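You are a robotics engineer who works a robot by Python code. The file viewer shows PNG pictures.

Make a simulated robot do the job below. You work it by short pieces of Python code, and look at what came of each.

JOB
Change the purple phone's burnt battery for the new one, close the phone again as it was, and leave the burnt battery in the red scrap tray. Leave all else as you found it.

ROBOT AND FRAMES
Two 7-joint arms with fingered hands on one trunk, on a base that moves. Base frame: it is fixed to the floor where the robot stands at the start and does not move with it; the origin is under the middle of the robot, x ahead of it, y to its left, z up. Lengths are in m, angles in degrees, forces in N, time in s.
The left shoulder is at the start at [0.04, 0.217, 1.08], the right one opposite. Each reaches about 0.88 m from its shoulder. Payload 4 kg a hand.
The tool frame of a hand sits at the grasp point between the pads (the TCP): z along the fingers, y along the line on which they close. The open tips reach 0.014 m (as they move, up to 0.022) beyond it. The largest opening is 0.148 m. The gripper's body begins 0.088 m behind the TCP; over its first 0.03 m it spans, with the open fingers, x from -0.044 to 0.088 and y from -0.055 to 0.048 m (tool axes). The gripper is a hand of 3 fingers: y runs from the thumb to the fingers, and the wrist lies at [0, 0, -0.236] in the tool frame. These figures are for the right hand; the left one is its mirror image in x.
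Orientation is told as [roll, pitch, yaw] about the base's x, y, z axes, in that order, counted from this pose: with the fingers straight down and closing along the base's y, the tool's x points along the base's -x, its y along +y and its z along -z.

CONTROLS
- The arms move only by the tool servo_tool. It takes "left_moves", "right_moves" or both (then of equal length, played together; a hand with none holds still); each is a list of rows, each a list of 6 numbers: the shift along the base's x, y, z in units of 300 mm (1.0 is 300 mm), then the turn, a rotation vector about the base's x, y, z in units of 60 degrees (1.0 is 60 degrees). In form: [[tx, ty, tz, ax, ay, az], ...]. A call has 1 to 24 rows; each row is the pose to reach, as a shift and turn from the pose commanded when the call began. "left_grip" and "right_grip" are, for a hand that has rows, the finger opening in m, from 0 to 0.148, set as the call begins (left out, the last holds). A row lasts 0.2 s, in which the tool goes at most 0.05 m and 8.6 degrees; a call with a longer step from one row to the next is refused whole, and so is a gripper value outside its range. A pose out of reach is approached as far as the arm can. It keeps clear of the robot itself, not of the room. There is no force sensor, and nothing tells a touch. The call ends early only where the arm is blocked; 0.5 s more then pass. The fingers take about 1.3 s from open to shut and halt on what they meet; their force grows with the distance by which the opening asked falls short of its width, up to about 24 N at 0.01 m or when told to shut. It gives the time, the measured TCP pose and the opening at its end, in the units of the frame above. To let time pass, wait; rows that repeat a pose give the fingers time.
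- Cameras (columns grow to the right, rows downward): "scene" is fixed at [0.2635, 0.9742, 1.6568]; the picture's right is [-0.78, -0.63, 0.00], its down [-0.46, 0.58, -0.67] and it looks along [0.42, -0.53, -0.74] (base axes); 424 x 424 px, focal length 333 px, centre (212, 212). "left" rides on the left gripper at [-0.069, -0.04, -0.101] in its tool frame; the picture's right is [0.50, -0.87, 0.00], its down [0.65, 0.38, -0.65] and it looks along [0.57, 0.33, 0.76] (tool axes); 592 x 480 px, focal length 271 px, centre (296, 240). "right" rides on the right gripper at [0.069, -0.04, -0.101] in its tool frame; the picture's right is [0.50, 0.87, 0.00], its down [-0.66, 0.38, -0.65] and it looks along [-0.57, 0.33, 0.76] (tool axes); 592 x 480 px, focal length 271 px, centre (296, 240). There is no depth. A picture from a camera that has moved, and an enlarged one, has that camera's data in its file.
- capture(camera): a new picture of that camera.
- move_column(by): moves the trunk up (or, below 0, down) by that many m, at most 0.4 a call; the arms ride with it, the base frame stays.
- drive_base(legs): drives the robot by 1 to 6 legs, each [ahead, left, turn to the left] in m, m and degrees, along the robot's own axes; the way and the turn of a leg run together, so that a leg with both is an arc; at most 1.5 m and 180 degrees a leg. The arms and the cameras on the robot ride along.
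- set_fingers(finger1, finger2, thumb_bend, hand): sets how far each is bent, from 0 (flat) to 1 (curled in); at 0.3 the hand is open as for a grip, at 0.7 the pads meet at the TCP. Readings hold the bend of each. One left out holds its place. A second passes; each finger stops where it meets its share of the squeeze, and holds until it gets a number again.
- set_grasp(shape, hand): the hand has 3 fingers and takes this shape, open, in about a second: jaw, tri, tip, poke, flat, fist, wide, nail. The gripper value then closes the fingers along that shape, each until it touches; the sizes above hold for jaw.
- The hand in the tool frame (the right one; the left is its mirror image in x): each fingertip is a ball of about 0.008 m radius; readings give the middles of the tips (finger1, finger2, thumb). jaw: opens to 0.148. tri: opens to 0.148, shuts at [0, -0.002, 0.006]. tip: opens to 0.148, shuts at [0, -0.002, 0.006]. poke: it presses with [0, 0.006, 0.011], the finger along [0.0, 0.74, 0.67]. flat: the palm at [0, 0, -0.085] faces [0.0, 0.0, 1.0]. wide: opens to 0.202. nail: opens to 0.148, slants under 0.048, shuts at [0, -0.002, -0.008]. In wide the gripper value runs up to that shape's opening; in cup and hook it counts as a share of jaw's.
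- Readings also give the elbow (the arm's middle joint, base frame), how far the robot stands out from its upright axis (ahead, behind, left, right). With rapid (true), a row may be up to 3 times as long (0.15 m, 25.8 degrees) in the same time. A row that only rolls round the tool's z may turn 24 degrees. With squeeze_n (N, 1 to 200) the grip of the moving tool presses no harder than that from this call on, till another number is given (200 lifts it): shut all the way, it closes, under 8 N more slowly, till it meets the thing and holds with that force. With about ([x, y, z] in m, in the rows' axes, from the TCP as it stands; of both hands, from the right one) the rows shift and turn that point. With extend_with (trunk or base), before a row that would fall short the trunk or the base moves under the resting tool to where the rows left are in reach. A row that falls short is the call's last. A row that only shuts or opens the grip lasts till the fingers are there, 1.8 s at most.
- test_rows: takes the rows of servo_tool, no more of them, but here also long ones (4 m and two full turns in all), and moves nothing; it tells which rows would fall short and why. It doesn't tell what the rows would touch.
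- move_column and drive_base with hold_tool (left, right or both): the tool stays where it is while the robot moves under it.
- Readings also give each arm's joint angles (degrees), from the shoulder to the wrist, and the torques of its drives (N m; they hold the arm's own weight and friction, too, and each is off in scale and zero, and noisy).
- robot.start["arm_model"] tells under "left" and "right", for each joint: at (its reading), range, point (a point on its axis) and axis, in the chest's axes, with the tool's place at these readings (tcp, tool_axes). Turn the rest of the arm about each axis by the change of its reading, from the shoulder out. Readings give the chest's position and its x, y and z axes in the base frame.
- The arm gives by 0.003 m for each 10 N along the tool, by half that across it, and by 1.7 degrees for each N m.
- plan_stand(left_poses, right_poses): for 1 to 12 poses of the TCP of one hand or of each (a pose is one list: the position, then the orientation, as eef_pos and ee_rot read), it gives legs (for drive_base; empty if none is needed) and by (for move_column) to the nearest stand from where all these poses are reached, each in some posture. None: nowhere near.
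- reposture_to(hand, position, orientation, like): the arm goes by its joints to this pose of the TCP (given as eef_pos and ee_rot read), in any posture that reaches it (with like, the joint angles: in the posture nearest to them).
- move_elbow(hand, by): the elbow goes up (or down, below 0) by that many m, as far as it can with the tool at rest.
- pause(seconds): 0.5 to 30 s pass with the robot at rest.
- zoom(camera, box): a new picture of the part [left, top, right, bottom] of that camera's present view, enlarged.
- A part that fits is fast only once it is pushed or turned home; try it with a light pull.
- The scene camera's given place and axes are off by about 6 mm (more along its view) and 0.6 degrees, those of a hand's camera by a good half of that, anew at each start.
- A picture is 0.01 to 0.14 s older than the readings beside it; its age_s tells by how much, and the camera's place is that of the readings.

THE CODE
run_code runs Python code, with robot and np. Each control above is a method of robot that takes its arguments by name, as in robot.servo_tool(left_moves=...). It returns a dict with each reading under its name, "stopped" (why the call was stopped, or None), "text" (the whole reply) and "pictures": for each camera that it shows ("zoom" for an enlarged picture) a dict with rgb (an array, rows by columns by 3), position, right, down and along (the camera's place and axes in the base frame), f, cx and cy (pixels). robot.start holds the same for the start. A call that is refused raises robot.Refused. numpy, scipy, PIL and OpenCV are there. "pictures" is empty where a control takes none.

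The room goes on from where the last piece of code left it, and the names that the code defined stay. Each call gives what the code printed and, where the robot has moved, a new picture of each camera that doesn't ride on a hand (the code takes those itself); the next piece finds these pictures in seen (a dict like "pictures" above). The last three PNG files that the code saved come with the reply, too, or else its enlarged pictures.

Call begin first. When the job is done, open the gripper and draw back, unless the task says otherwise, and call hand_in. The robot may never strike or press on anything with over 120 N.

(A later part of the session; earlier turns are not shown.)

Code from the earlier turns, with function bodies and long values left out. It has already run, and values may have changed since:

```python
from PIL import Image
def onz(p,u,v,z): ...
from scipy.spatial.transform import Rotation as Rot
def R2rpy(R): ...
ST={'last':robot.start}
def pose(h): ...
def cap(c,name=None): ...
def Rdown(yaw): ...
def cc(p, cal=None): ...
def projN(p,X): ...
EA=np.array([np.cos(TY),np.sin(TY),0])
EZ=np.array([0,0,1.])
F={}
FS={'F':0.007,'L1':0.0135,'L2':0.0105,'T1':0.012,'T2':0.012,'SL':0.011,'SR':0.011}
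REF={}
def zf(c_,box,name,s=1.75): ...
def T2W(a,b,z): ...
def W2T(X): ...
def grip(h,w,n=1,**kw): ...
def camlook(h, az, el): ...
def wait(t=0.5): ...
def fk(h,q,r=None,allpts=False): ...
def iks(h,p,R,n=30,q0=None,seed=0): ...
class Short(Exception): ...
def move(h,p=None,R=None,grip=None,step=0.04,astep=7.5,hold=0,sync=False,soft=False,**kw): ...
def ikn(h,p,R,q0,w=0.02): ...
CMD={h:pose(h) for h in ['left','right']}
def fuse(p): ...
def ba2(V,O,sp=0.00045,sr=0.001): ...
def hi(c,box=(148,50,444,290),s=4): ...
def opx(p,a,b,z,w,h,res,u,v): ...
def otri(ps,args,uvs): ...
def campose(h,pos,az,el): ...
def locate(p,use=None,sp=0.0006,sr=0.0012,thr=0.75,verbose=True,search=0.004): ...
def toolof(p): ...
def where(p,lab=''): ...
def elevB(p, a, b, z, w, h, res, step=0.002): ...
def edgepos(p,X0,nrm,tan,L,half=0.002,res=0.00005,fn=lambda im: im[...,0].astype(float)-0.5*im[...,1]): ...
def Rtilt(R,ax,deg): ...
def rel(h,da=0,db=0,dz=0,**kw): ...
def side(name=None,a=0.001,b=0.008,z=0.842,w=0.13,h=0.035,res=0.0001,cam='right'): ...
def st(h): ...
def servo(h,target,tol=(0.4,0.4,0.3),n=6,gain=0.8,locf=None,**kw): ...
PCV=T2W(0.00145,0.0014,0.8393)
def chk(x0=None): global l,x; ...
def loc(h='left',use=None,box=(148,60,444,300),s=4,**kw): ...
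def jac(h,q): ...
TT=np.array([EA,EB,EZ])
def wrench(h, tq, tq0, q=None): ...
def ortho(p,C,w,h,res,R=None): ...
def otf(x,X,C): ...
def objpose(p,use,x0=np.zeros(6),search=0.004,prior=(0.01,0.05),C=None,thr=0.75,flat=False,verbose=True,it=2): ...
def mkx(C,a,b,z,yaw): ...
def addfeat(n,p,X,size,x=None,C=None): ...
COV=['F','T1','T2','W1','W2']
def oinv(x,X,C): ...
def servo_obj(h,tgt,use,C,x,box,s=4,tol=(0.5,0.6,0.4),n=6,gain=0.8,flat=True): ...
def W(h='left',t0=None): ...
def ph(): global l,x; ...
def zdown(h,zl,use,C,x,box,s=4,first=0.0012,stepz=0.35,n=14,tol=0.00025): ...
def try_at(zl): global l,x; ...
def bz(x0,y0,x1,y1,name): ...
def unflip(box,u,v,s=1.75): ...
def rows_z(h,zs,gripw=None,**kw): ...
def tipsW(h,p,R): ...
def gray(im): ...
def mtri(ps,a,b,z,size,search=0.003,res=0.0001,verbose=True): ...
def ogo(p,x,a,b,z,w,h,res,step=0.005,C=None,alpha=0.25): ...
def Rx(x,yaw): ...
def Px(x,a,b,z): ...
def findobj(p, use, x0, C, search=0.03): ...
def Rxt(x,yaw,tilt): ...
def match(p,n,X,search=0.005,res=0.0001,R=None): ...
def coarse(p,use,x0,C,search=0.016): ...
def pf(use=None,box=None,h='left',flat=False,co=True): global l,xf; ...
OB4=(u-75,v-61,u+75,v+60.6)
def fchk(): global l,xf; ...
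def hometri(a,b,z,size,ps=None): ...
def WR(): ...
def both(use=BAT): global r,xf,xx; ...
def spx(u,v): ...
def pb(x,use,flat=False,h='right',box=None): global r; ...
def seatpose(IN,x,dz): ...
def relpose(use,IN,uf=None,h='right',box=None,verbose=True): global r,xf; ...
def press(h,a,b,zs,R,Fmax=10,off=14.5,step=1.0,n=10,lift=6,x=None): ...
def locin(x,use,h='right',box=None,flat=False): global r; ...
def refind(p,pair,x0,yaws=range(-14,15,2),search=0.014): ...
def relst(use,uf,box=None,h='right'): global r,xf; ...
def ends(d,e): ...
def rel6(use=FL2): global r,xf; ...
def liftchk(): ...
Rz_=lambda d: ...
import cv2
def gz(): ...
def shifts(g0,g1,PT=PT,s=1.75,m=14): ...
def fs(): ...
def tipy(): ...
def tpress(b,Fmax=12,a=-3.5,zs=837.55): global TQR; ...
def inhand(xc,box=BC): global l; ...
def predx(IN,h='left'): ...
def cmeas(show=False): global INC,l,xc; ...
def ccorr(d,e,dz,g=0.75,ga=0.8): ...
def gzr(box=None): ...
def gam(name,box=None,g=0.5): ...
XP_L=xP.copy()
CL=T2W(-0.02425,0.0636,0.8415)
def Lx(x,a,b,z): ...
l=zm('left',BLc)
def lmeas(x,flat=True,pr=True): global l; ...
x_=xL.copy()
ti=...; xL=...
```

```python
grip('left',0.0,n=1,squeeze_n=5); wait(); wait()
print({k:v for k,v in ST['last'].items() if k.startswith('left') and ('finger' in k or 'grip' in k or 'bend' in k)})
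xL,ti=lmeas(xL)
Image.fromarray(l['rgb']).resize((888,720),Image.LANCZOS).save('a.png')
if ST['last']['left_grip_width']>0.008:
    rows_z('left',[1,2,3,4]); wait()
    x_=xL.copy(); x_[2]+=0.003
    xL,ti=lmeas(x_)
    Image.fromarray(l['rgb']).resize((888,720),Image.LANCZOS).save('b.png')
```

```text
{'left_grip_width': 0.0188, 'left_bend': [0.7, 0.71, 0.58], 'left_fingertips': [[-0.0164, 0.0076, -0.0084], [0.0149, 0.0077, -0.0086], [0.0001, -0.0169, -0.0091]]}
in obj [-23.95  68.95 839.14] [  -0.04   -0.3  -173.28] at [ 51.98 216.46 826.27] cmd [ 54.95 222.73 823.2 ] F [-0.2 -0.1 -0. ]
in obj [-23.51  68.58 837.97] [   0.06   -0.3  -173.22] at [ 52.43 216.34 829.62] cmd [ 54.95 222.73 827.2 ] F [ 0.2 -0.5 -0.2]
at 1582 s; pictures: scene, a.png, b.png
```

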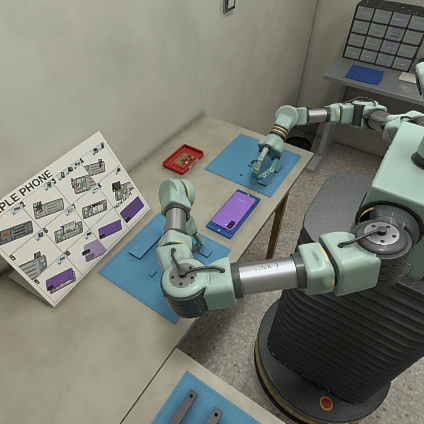

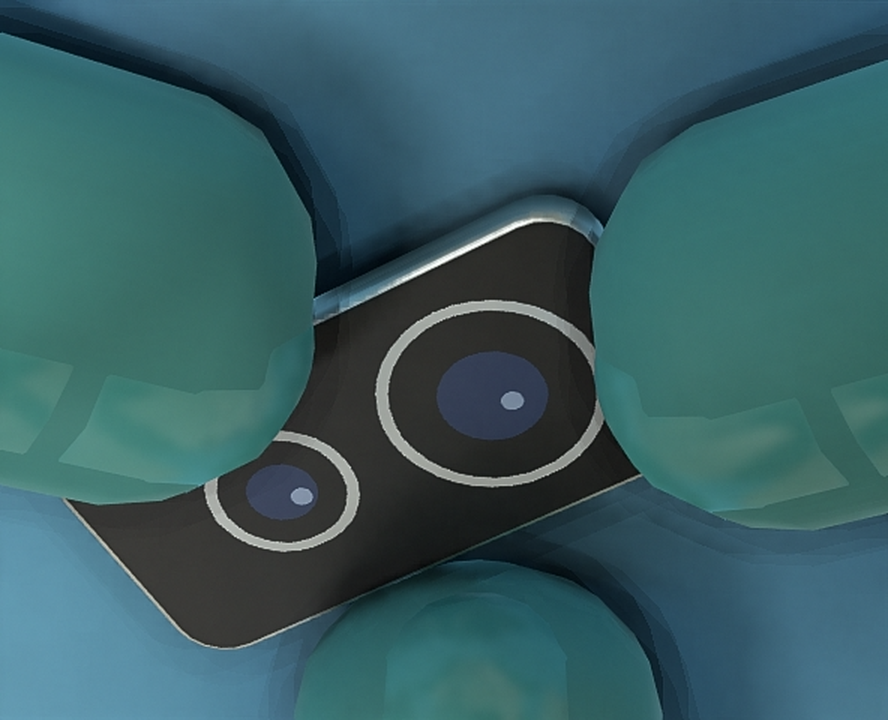

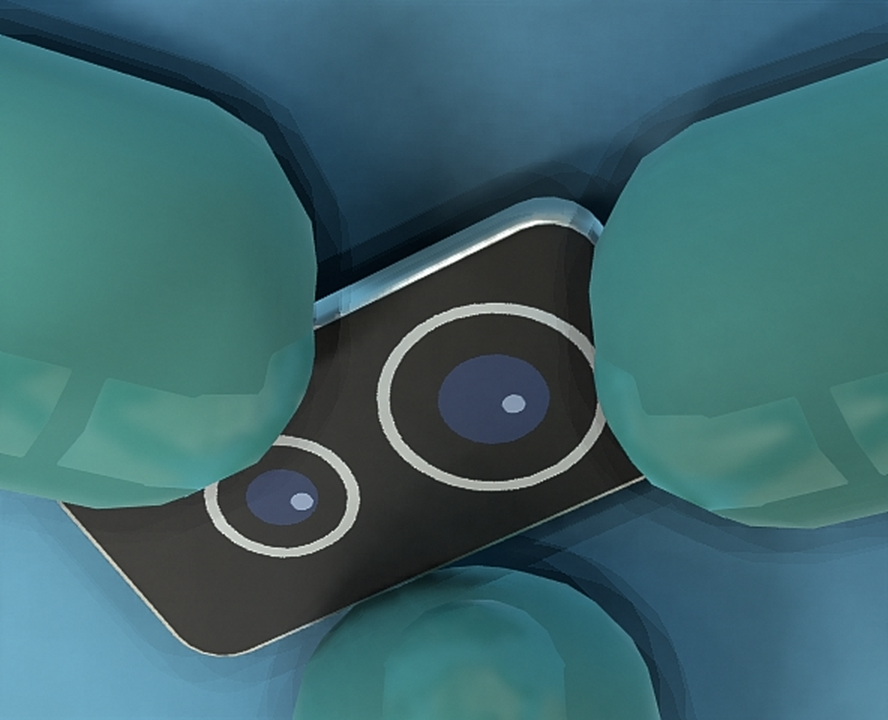

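```python
rows_z('left',[3,7,12,18,24]); wait()
t,R=pose('left')
xL,ti=lmeas(xL+np.array([0,0,0.024,0,0,0]))
t,R=toolof(l); INL=(oinv(xL,t,CL),Rot.from_rotvec(xL[3:]).inv().as_matrix()@R)
def predL():
    t,R=pose('left'); Rm=R@INL[1].T
    return np.concatenate([t-Rm@(INL[0]-CL)-CL,[0,0,Rot.from_matrix(Rm).as_rotvec()[2]]])
xP0=XP_L.copy(); xP0[3:5]=0; xP0[2]=0
pS=otf(xP0,INL[0],PCV); RS=Rdown(R2rpy(Rot.from_rotvec(xP0[3:]).as_matrix()@INL[1])[2])
print(np.round(W2T(pS)*1000,2),R2rpy(RS))
move('left',pS+EZ*0.016,RS,step=0.010)
move('left',pS+EZ*0.008,RS,step=0.003); wait()
TQ1=list(ST['last']['left_joint torques'])
xL,ti=lmeas(predL())
l2=hi('left',(120,120,416,360),4)
xP=objpose(l2,['F','T1','T2','SL'],xP0,C=PCV,flat=True)
Image.fromarray(l2['rgb']).save('a.png')
zf('right',OB4,'b.png')
```

```text
obj: nothing matched
in obj [-23.95  68.91 838.64] [   0.01   -0.24 -172.75] at [ 52.1  216.77 855.68] cmd [ 54.95 222.73 851.2 ] F [ 0.7 -0.5  0.1]
[-23.42  69.39 838.64] [   0.        0.     -172.7937]
obj: nothing matched
in obj [-22.83  70.09 837.59] [   0.22    0.01 -172.72] at [-25.65  61.82 850.57] cmd [-23.42  69.39 846.64] F [0. 0. 0.]
obj ['T2'] at [  2.48   1.96 839.66] shift [1.03 0.56 0.36] yaw,pitch,roll [ 0. -0. -0.] res 0.0
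at 1590 s; pictures: scene, a.png, b.png
```

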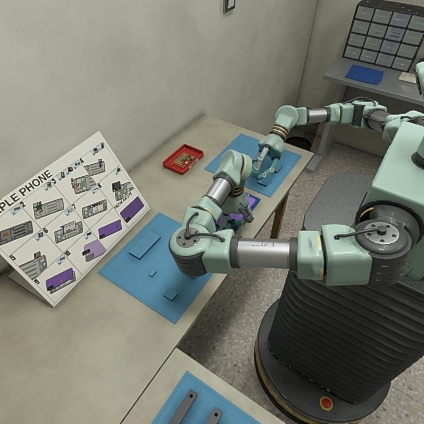

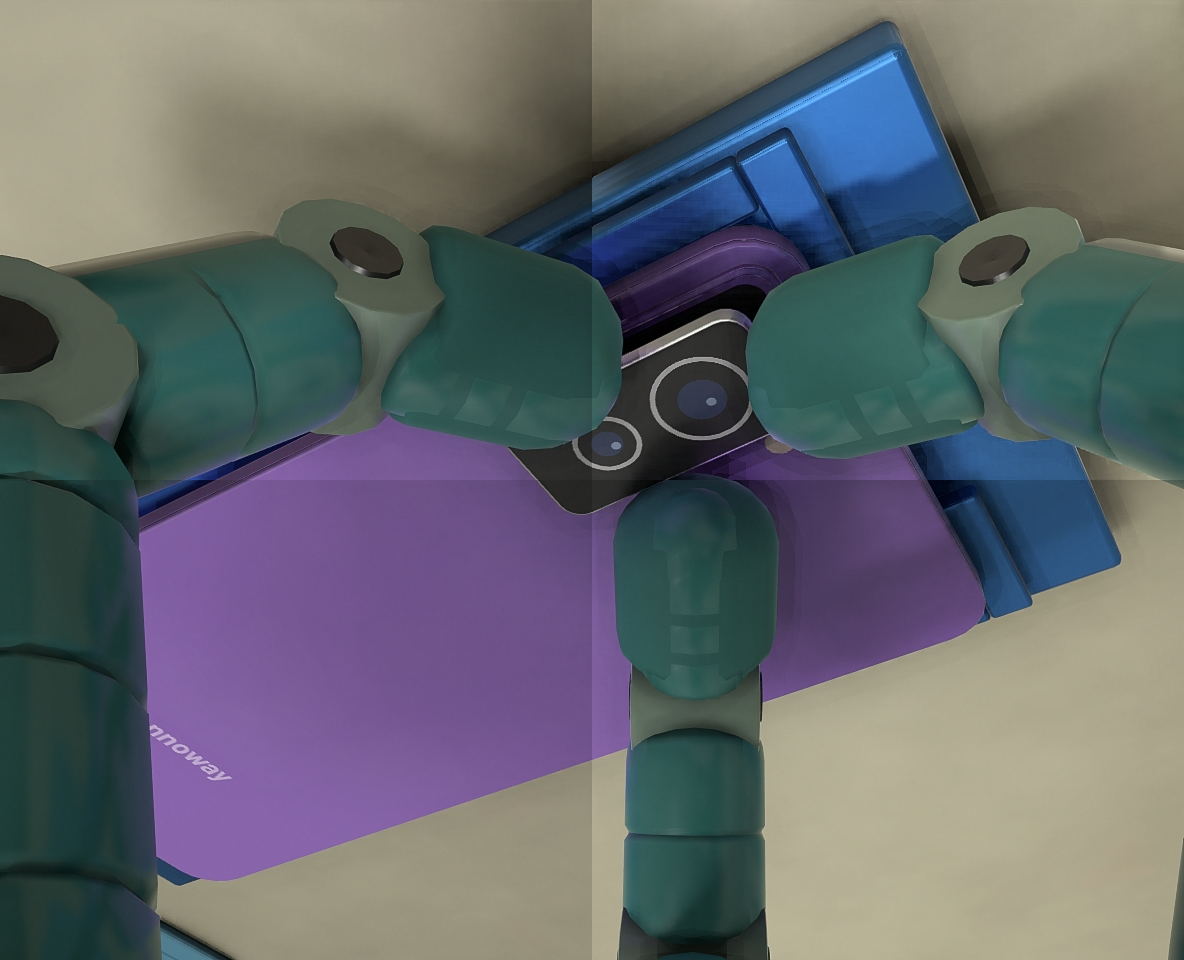

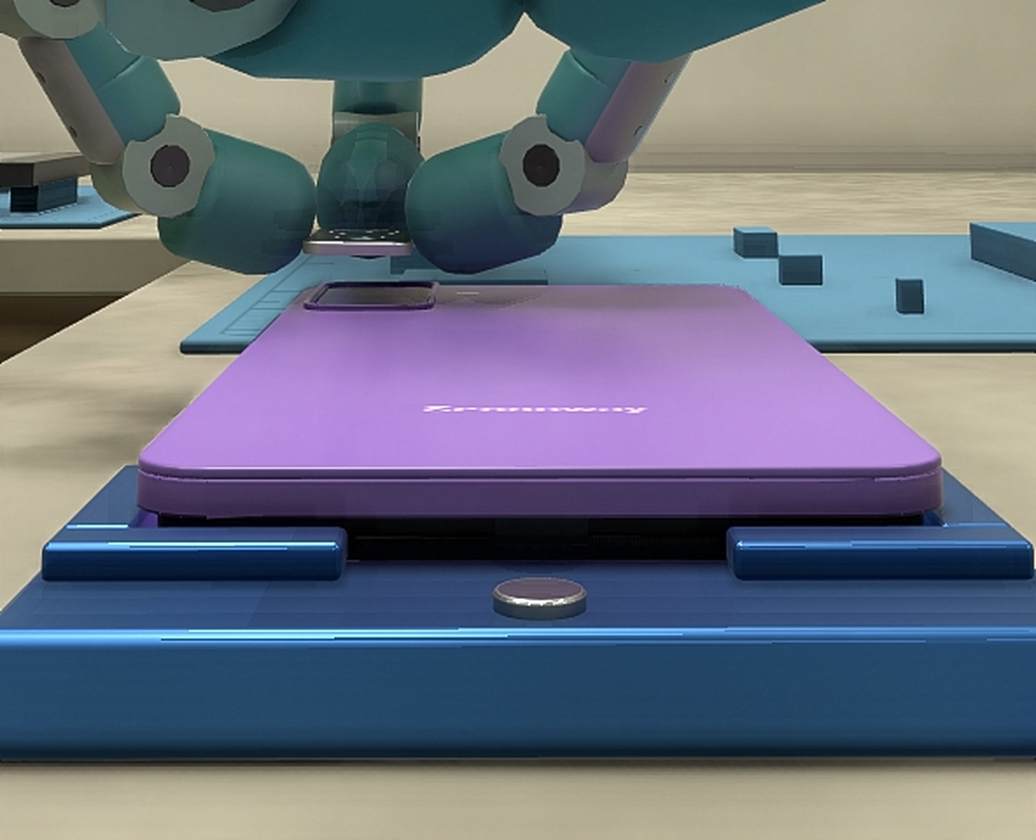

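```python
rel('left',0,0,4,step=0.002); rel('left',30,0,0,step=0.006); wait()
l2=hi('left',(120,60,416,360),4)
xP=objpose(l2,COV,xP0,C=PCV,flat=True)
im=ogo(l2,xP,-0.005,0.075,0.8335,0.08,0.11,0.0001)
Image.fromarray(im).save('b.png')
Image.fromarray(l2['rgb']).save('a.png')
```

```text
obj ['F', 'W1'] at [  1.75   1.89 839.24] shift [ 0.3   0.49 -0.06] yaw,pitch,roll [-0.21 -0.   -0.  ] res 0.0
at 1592 s; pictures: scene, b.png, a.png
```

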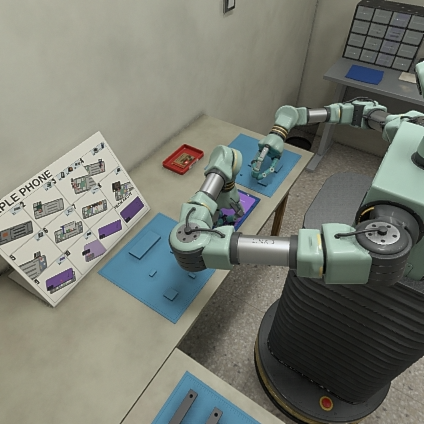

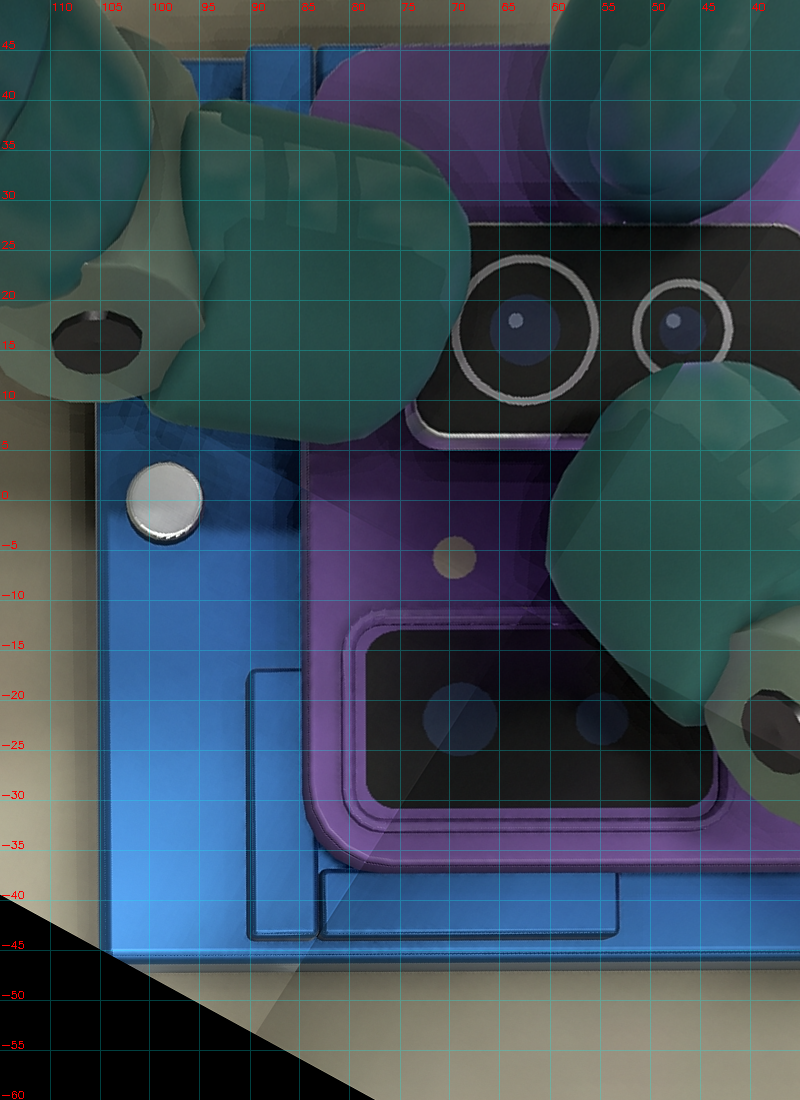

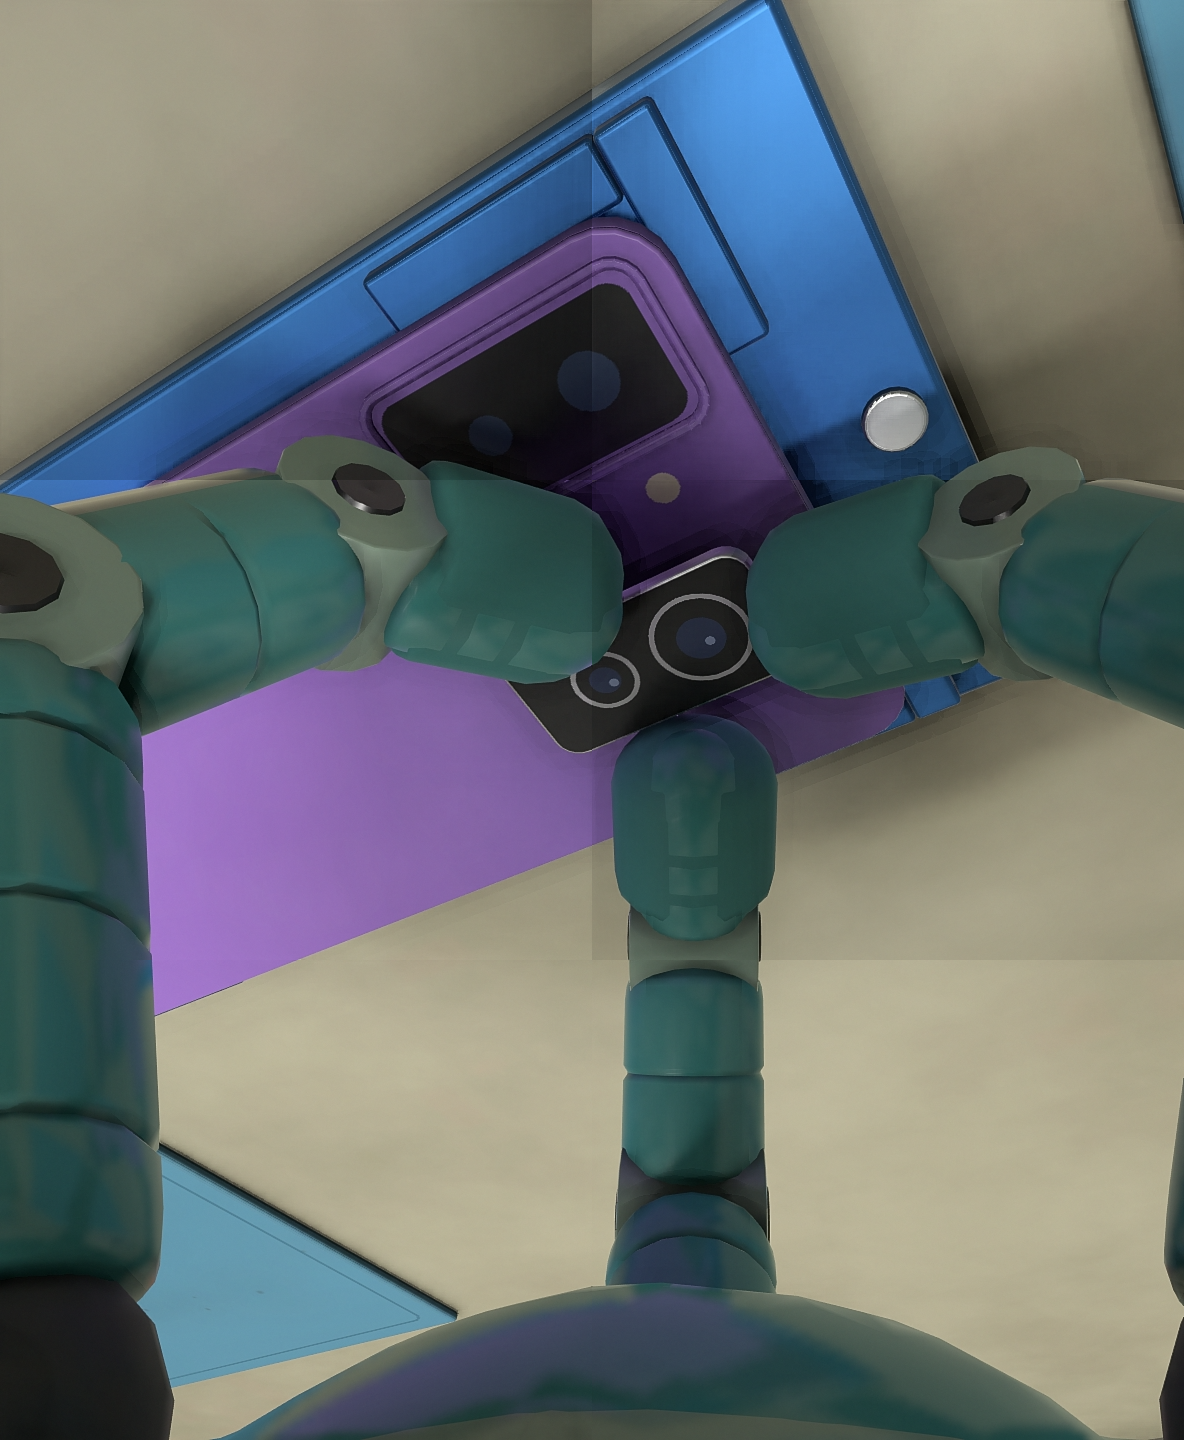

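```python
addfeat('hJ',l2,T2W(-0.0415,0.0855,0.8335),0.010,x=xP,C=PCV)
addfeat('rC',l2,T2W(-0.0338,0.0812,0.8396),0.005,x=xP,C=PCV)
for n,s in (('L1',0.0072),('L2',0.0048)):
    T=REF[n]; k=int(round(s/0.0001)); k+= (T.shape[0]-k)%2; o=(T.shape[0]-k)//2
    REF[n+'s']=T[o:o+k,o:o+k].copy(); FS[n+'s']=k*0.0001; F[n+'s']=F[n].copy(); print(n,T.shape,k)
LL=['L1s','L2s']
xL,ti=lmeas(predL()); xL,ti=lmeas(xL)
RB=projN(cap('right'),T2W(-0.024,0.06,0.843)); print(RB)
RBX=(RB[0]-49.4,RB[1]-40,RB[0]+49.4,RB[1]+40)
zf('right',RBX,'c.png',s=2)
move('left',pS+EZ*0.012+EA*0.001,RS,step=0.006)
move('left',pS+EZ*0.0055+EA*0.001,RS,step=0.002); wait()
TQ1=list(ST['last']['left_joint torques'])
def lrel():
    global l3,xP,xL
    l3=hi('left',(150,120,446,360),4)
    xP=objpose(l3,['hJ','rC','T2'],xP,C=PCV,flat=True,thr=0.6,prior=(0.001,0.002))
    xL,ti=lmeas(predL())
    d=(W2T(oinv(xP,CL+xL[:3],PCV))-W2T(CL))*1000
    print('lens rel',np.round(d,2),'yaw',round(np.degrees(xL[5]-xP[5]),2)); return d
d=lrel()
Image.fromarray(l3['rgb']).save('a.png')
zf('right',RBX,'b.png',s=2)
```

```text
L1 (135, 135) 73
L2 (105, 105) 49
in obj [-23.79  69.07 839.19] [   0.24   -0.04 -172.67] at [  4.37  62.76 852.52] cmd [  6.58  69.39 850.64] F [0.1 0.2 0.5]
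in obj [-23.79  69.08 839.2 ] [   0.24   -0.04 -172.67] at [  4.38  62.76 852.52] cmd [  6.58  69.39 850.64] F [0.1 0.2 0.5]
[313.8981 159.6641]
obj ['hJ', 'T2'] at [  2.01   2.41 839.5 ] shift [0.56 1.01 0.2 ] yaw,pitch,roll [ 0.22 -0.   -0.  ] res 0.2
in obj [-24.    69.2  838.88] [   0.23    0.09 -173.51] at [-21.51  61.5  846.09] cmd [-22.42  69.39 844.14] F [0. 0. 0.]
lens rel [ 2.39 -3.02  4.39] yaw 0.37
at 1596 s; pictures: scene, c.png, a.png, b.png
```

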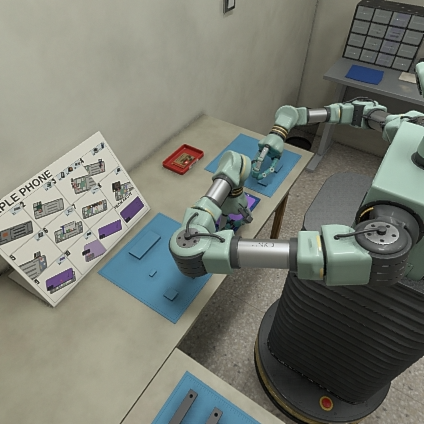

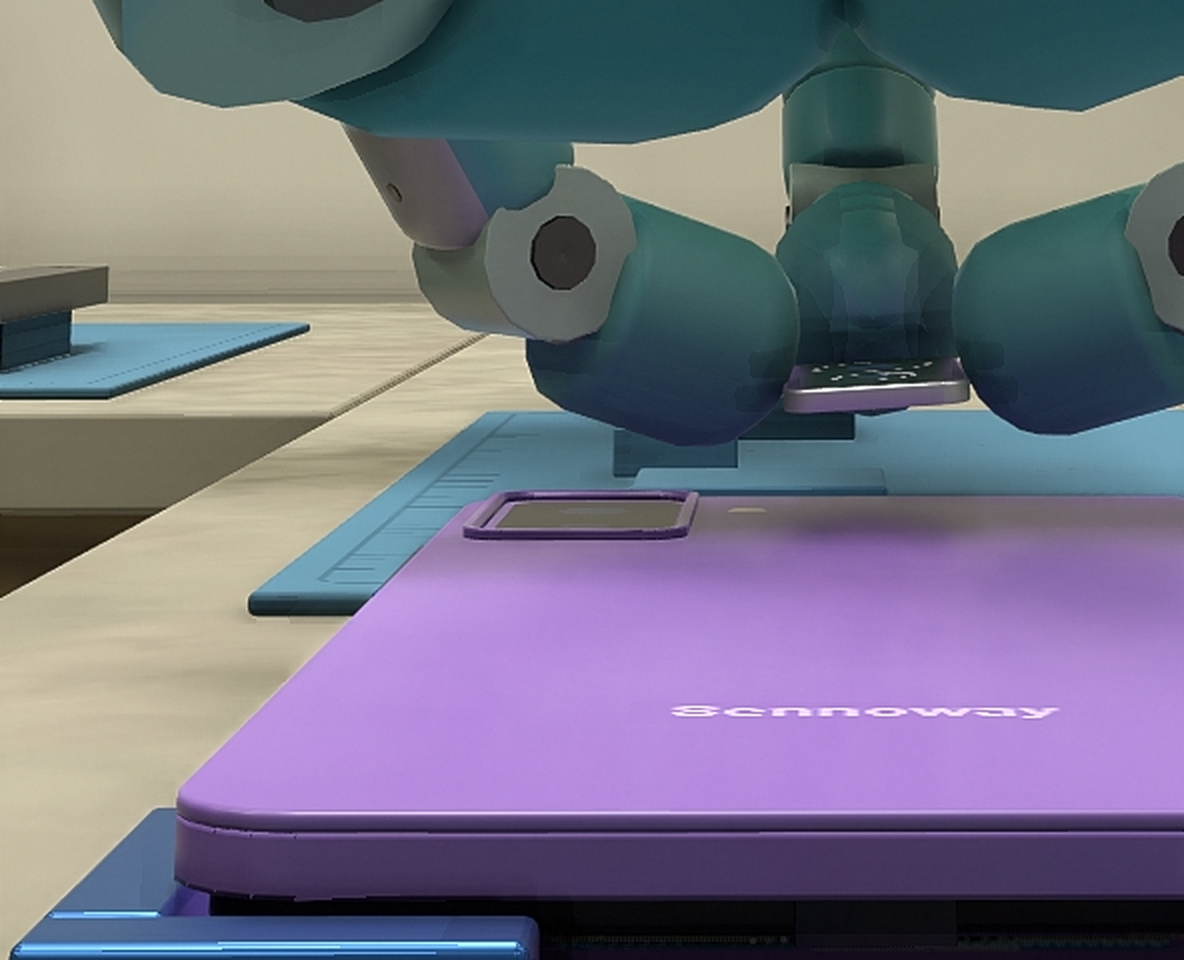

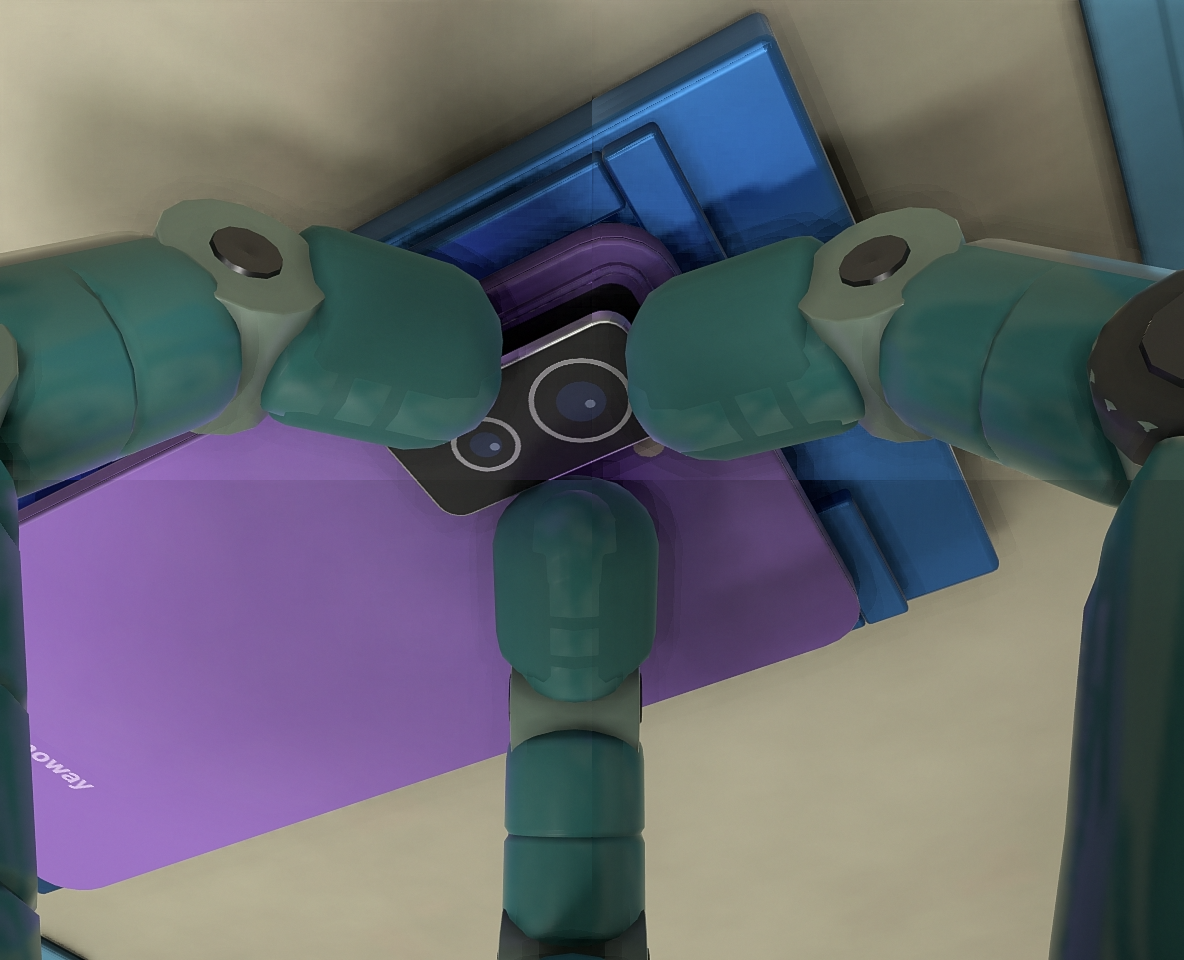

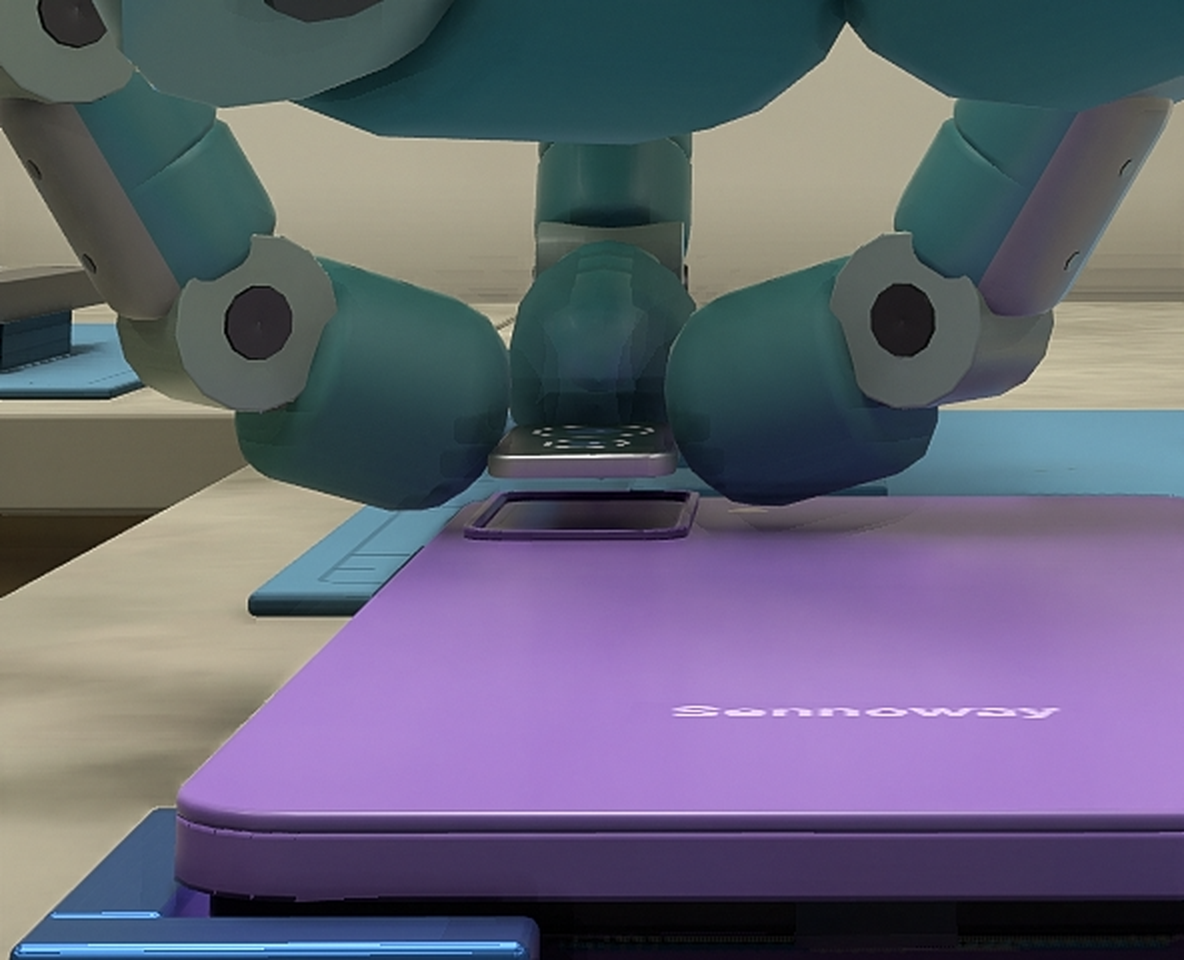

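```python
xP2=objpose(l2,COV,xP0,C=PCV,flat=True)
A=ogo(l2,xP2,-0.026,0.064,0.83935,0.052,0.032,0.00005,step=0.002,alpha=0.15)
B=ogo(l,xP,-0.026,0.064,0.83935,0.052,0.032,0.00005,step=0.002,alpha=0.15)
Cc=ogo(l,xP,-0.026,0.064,0.8415+0.0056,0.052,0.032,0.00005,step=0.002,alpha=0.15)
g_=lambda im:(255*(im/255.)**0.6).astype(np.uint8)
Image.fromarray(g_(A)).save('a.png'); Image.fromarray(g_(B)).save('b.png'); Image.fromarray(g_(Cc)).save('c.png')
```

```text
obj ['F', 'W1'] at [  1.75   1.89 839.24] shift [ 0.3   0.49 -0.06] yaw,pitch,roll [-0.21 -0.   -0.  ] res 0.0
at 1596 s; pictures: a.png, b.png, c.png
```

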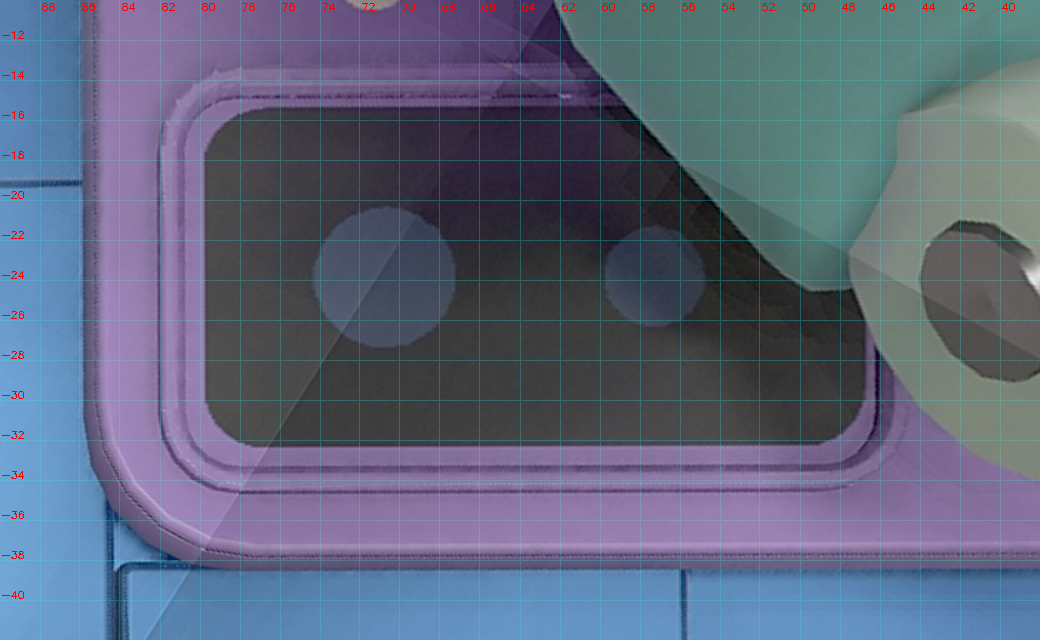

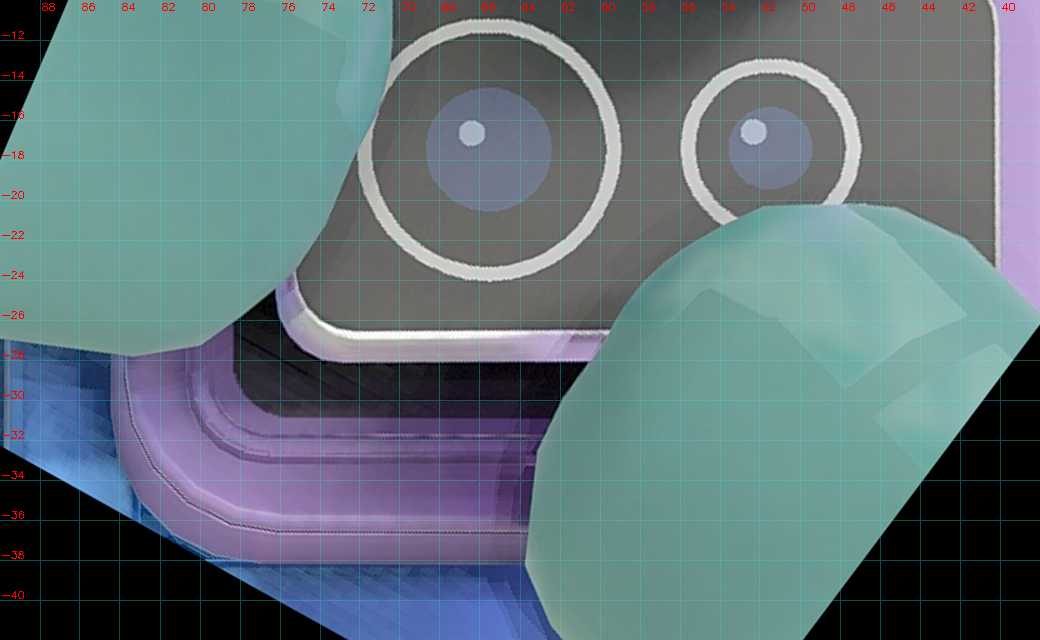

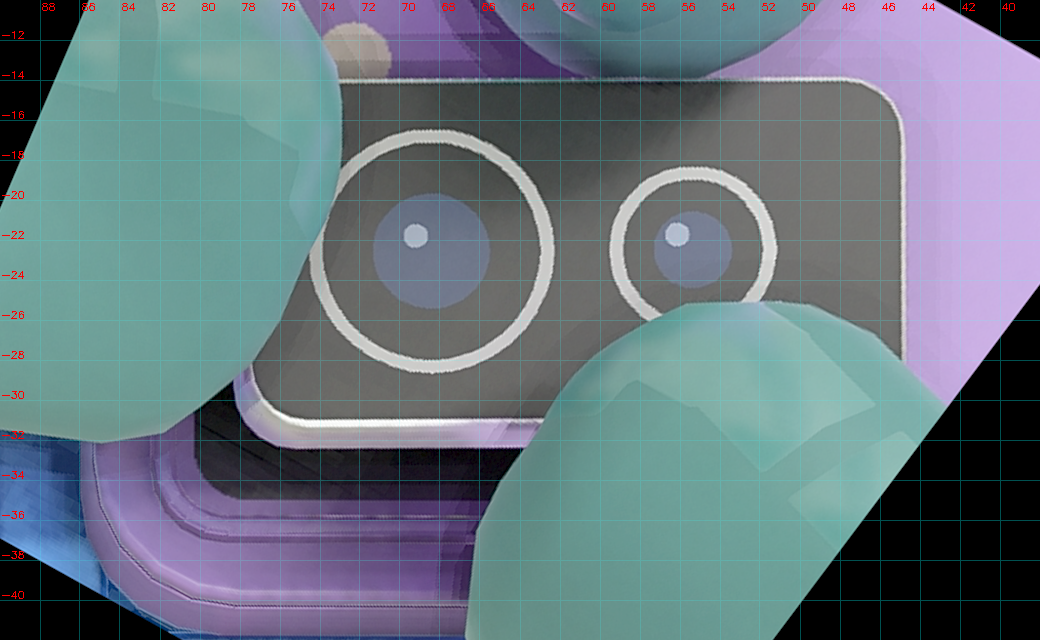

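```python
xP[:3]+=TT.T@np.array([1.75,-1.5,0])/1000
addfeat('hJ',l3,T2W(-0.0420,0.0860,0.8335),0.010,x=xP,C=PCV)
addfeat('rC',l3,T2W(-0.0362,0.0815,0.8394),0.0056,x=xP,C=PCV)
addfeat('hF',l3,T2W(0.022,0.089,0.8335),0.010,x=xP,C=PCV)
addfeat('T3',l3,T2W(0.007,-0.051,0.8394),0.008,x=xP,C=PCV)
def lrel():
    global l3,xP,xL
    l3=hi('left',(150,120,446,360),4)
    xP=objpose(l3,['hJ','rC','T3','hF'],xP,C=PCV,flat=True,thr=0.6,prior=(0.002,0.002))
    xL,ti=lmeas(predL())
    d=(W2T(oinv(xP,CL+xL[:3],PCV))-W2T(CL))*1000
    print('lens rel',np.round(d,2),'yaw',round(np.degrees(xL[5]-xP[5]),2)); return d
d=lrel()
gq=gzr(RBX)
PT4={'lens':(583*0.875,463*0.875,100*0.875,16*0.875),'cor':(200*0.875,830*0.875,40,50),'logo':(865*0.875,712*0.875,170,14)}
def rmeas():
    s=shifts(gq,gzr(RBX),PT4,m=34); da=0.6+(s['lens'][0]-s['logo'][0])/5.4; dz=5.4-(s['lens'][1]-s['logo'][1])/5.4
    print('   side view: a %.2f z %.2f'%(da,dz)); return da,dz
rmeas()
rel('left',-0.5,0.9,-2.2,step=0.001); wait()
d=lrel(); rmeas()
zf('right',RBX,'b.png',s=2)
Image.fromarray(g_(l['rgb'])).resize((1184,960),Image.LANCZOS).save('a.png')
```

```text
obj ['hJ', 'rC', 'T3', 'hF'] at [  3.76   0.91 839.5 ] shift [ 2.31 -0.49  0.2 ] yaw,pitch,roll [ 0.21  0.   -0.  ] res 0.06
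in obj [-24.    69.2  838.88] [   0.23    0.09 -173.51] at [-21.52  61.5  846.09] cmd [-22.42  69.39 844.14] F [0. 0. 0.]
lens rel [ 0.65 -1.51  4.39] yaw 0.36
   side view: a 0.60 z 5.40
obj ['hJ', 'rC', 'T3', 'hF'] at [  3.19   0.3  839.64] shift [ 1.74 -1.1   0.34] yaw,pitch,roll [ 0.23 -0.    0.  ] res 1.2
in obj [-24.03  69.18 838.95] [   0.17    0.08 -173.34] at [-25.17  64.07 844.76] cmd [-22.92  70.29 841.94] F [ 0.3  0.3 -0.1]
lens rel [-2.41  1.68  2.92] yaw 0.21
   side view: a -1.03 z 3.18
at 1597 s; pictures: scene, b.png, a.png
```

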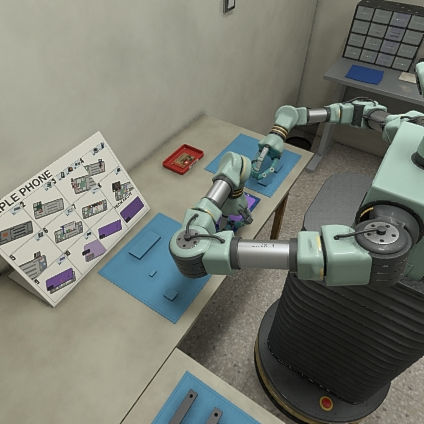

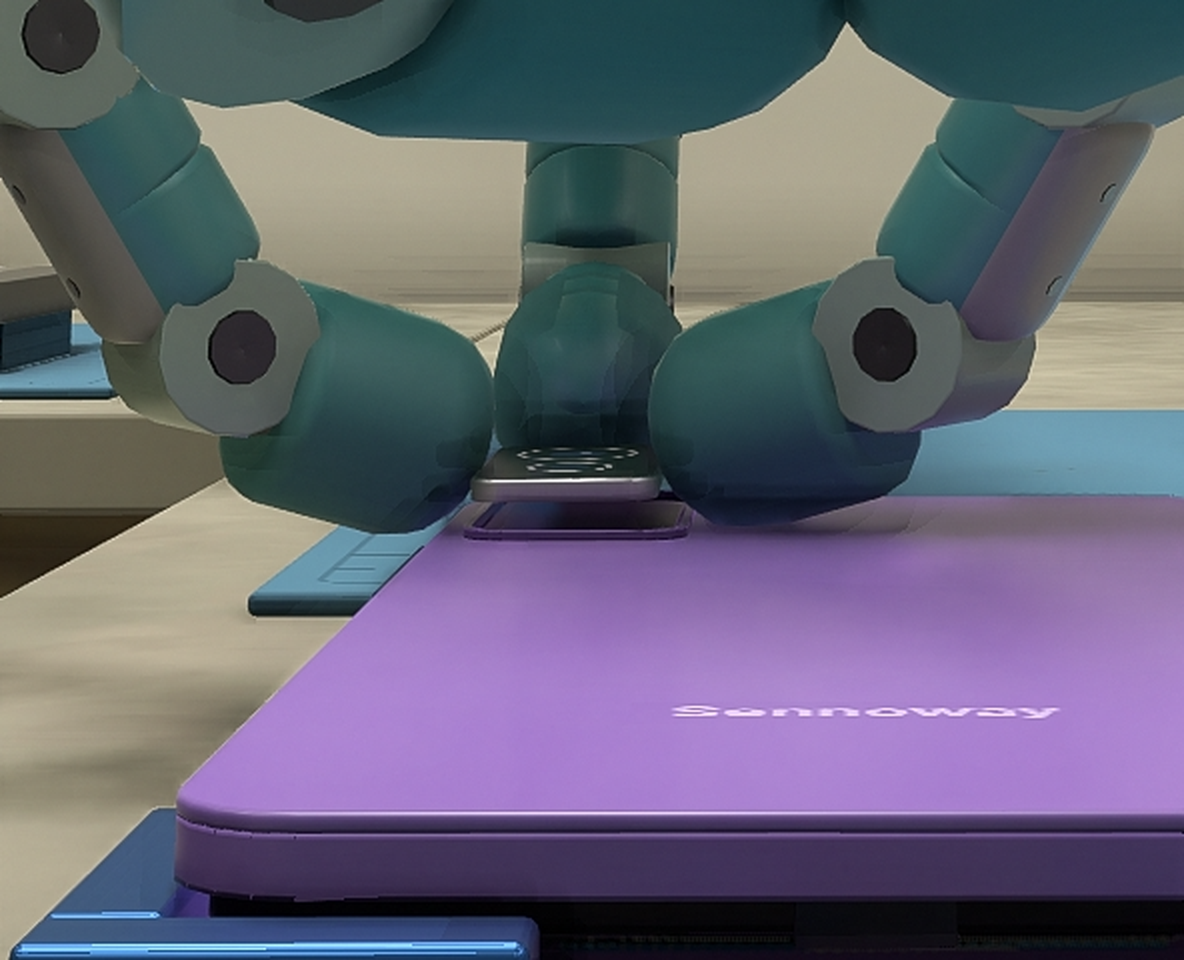

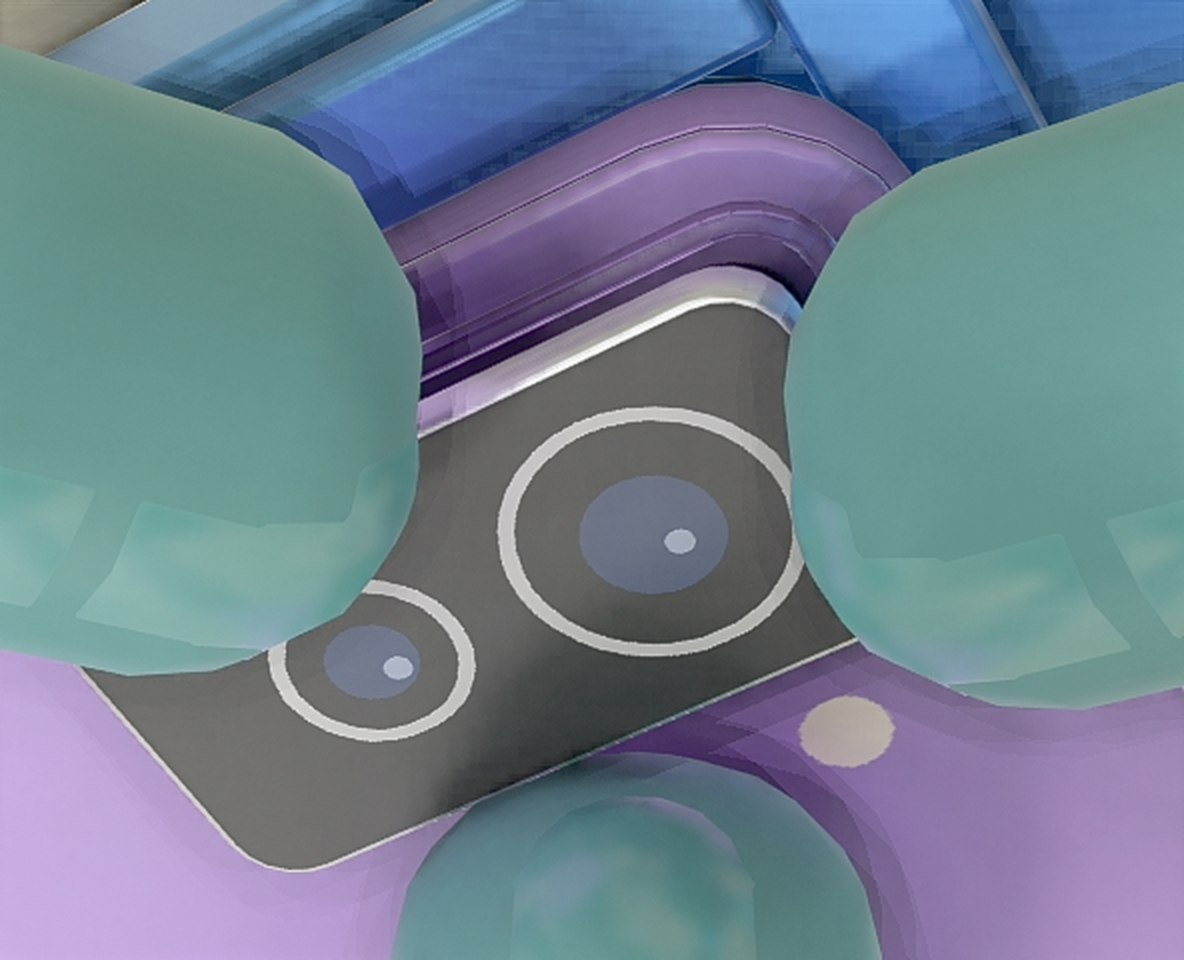

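```python
def flashrel():
    global l,xL
    da,dz=rmeas()
    xL,ti=lmeas(predL(),pr=False); xL,ti=lmeas(xL,pr=False)
    im=l['rgb'].astype(float); m=((im[...,1]>im[...,2]+1)&(im[...,0]>im[...,1]+2)&(im[...,0]>70)).astype(np.uint8)
    m=cv2.morphologyEx(m,cv2.MORPH_OPEN,np.ones((5,5),np.uint8))
    n,lab,stt,cen=cv2.connectedComponentsWithStats(m); k=[i for i in range(1,n) if 500<stt[i,4]<2500 and cen[i][1]>250]
    if not k: print('no flash',stt); return None
    u,v=cen[k[0]]+0.5; zc=0.8393
    Pf=W2T(onz(cc(l),u,v,zc))*1000
    out=[]
    for nme in LL:
        uv=projN(l,otf(xL,F[nme],CL)); Pq=W2T(onz(cc(l),*uv,zc+0.0022+dz/1000))*1000
        out.append(Pq-Pf-(W2T(F[nme])-W2T(F['F']))*1000)
    d=np.mean(out,0); yaw=-np.degrees((out[0][0]-out[1][0])/13.2)
    k_=(d[0]-da)/0.68
    print('flash area',stt[k[0],4],'d',np.round(d[:2],2),'yaw',round(yaw,2),'b by a-consistency',round(d[1]+k_*0.40,2),'cmd',np.round(W2T(CMD['left'][0])*1000,2),'F',W()[0]); return np.array([da,d[1]+k_*0.2,dz])
d=flashrel()
```

```text
side view: a -1.03 z 3.18
flash area 754 d [-1.19 -0.46] yaw 0.46 b by a-consistency -0.56 cmd [-22.92  70.29 841.94] F [ 0.3  0.3 -0.1]
at 1597 s; pictures: 4661_zoom.png, 4662_zoom.png, 4663_zoom.png
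```

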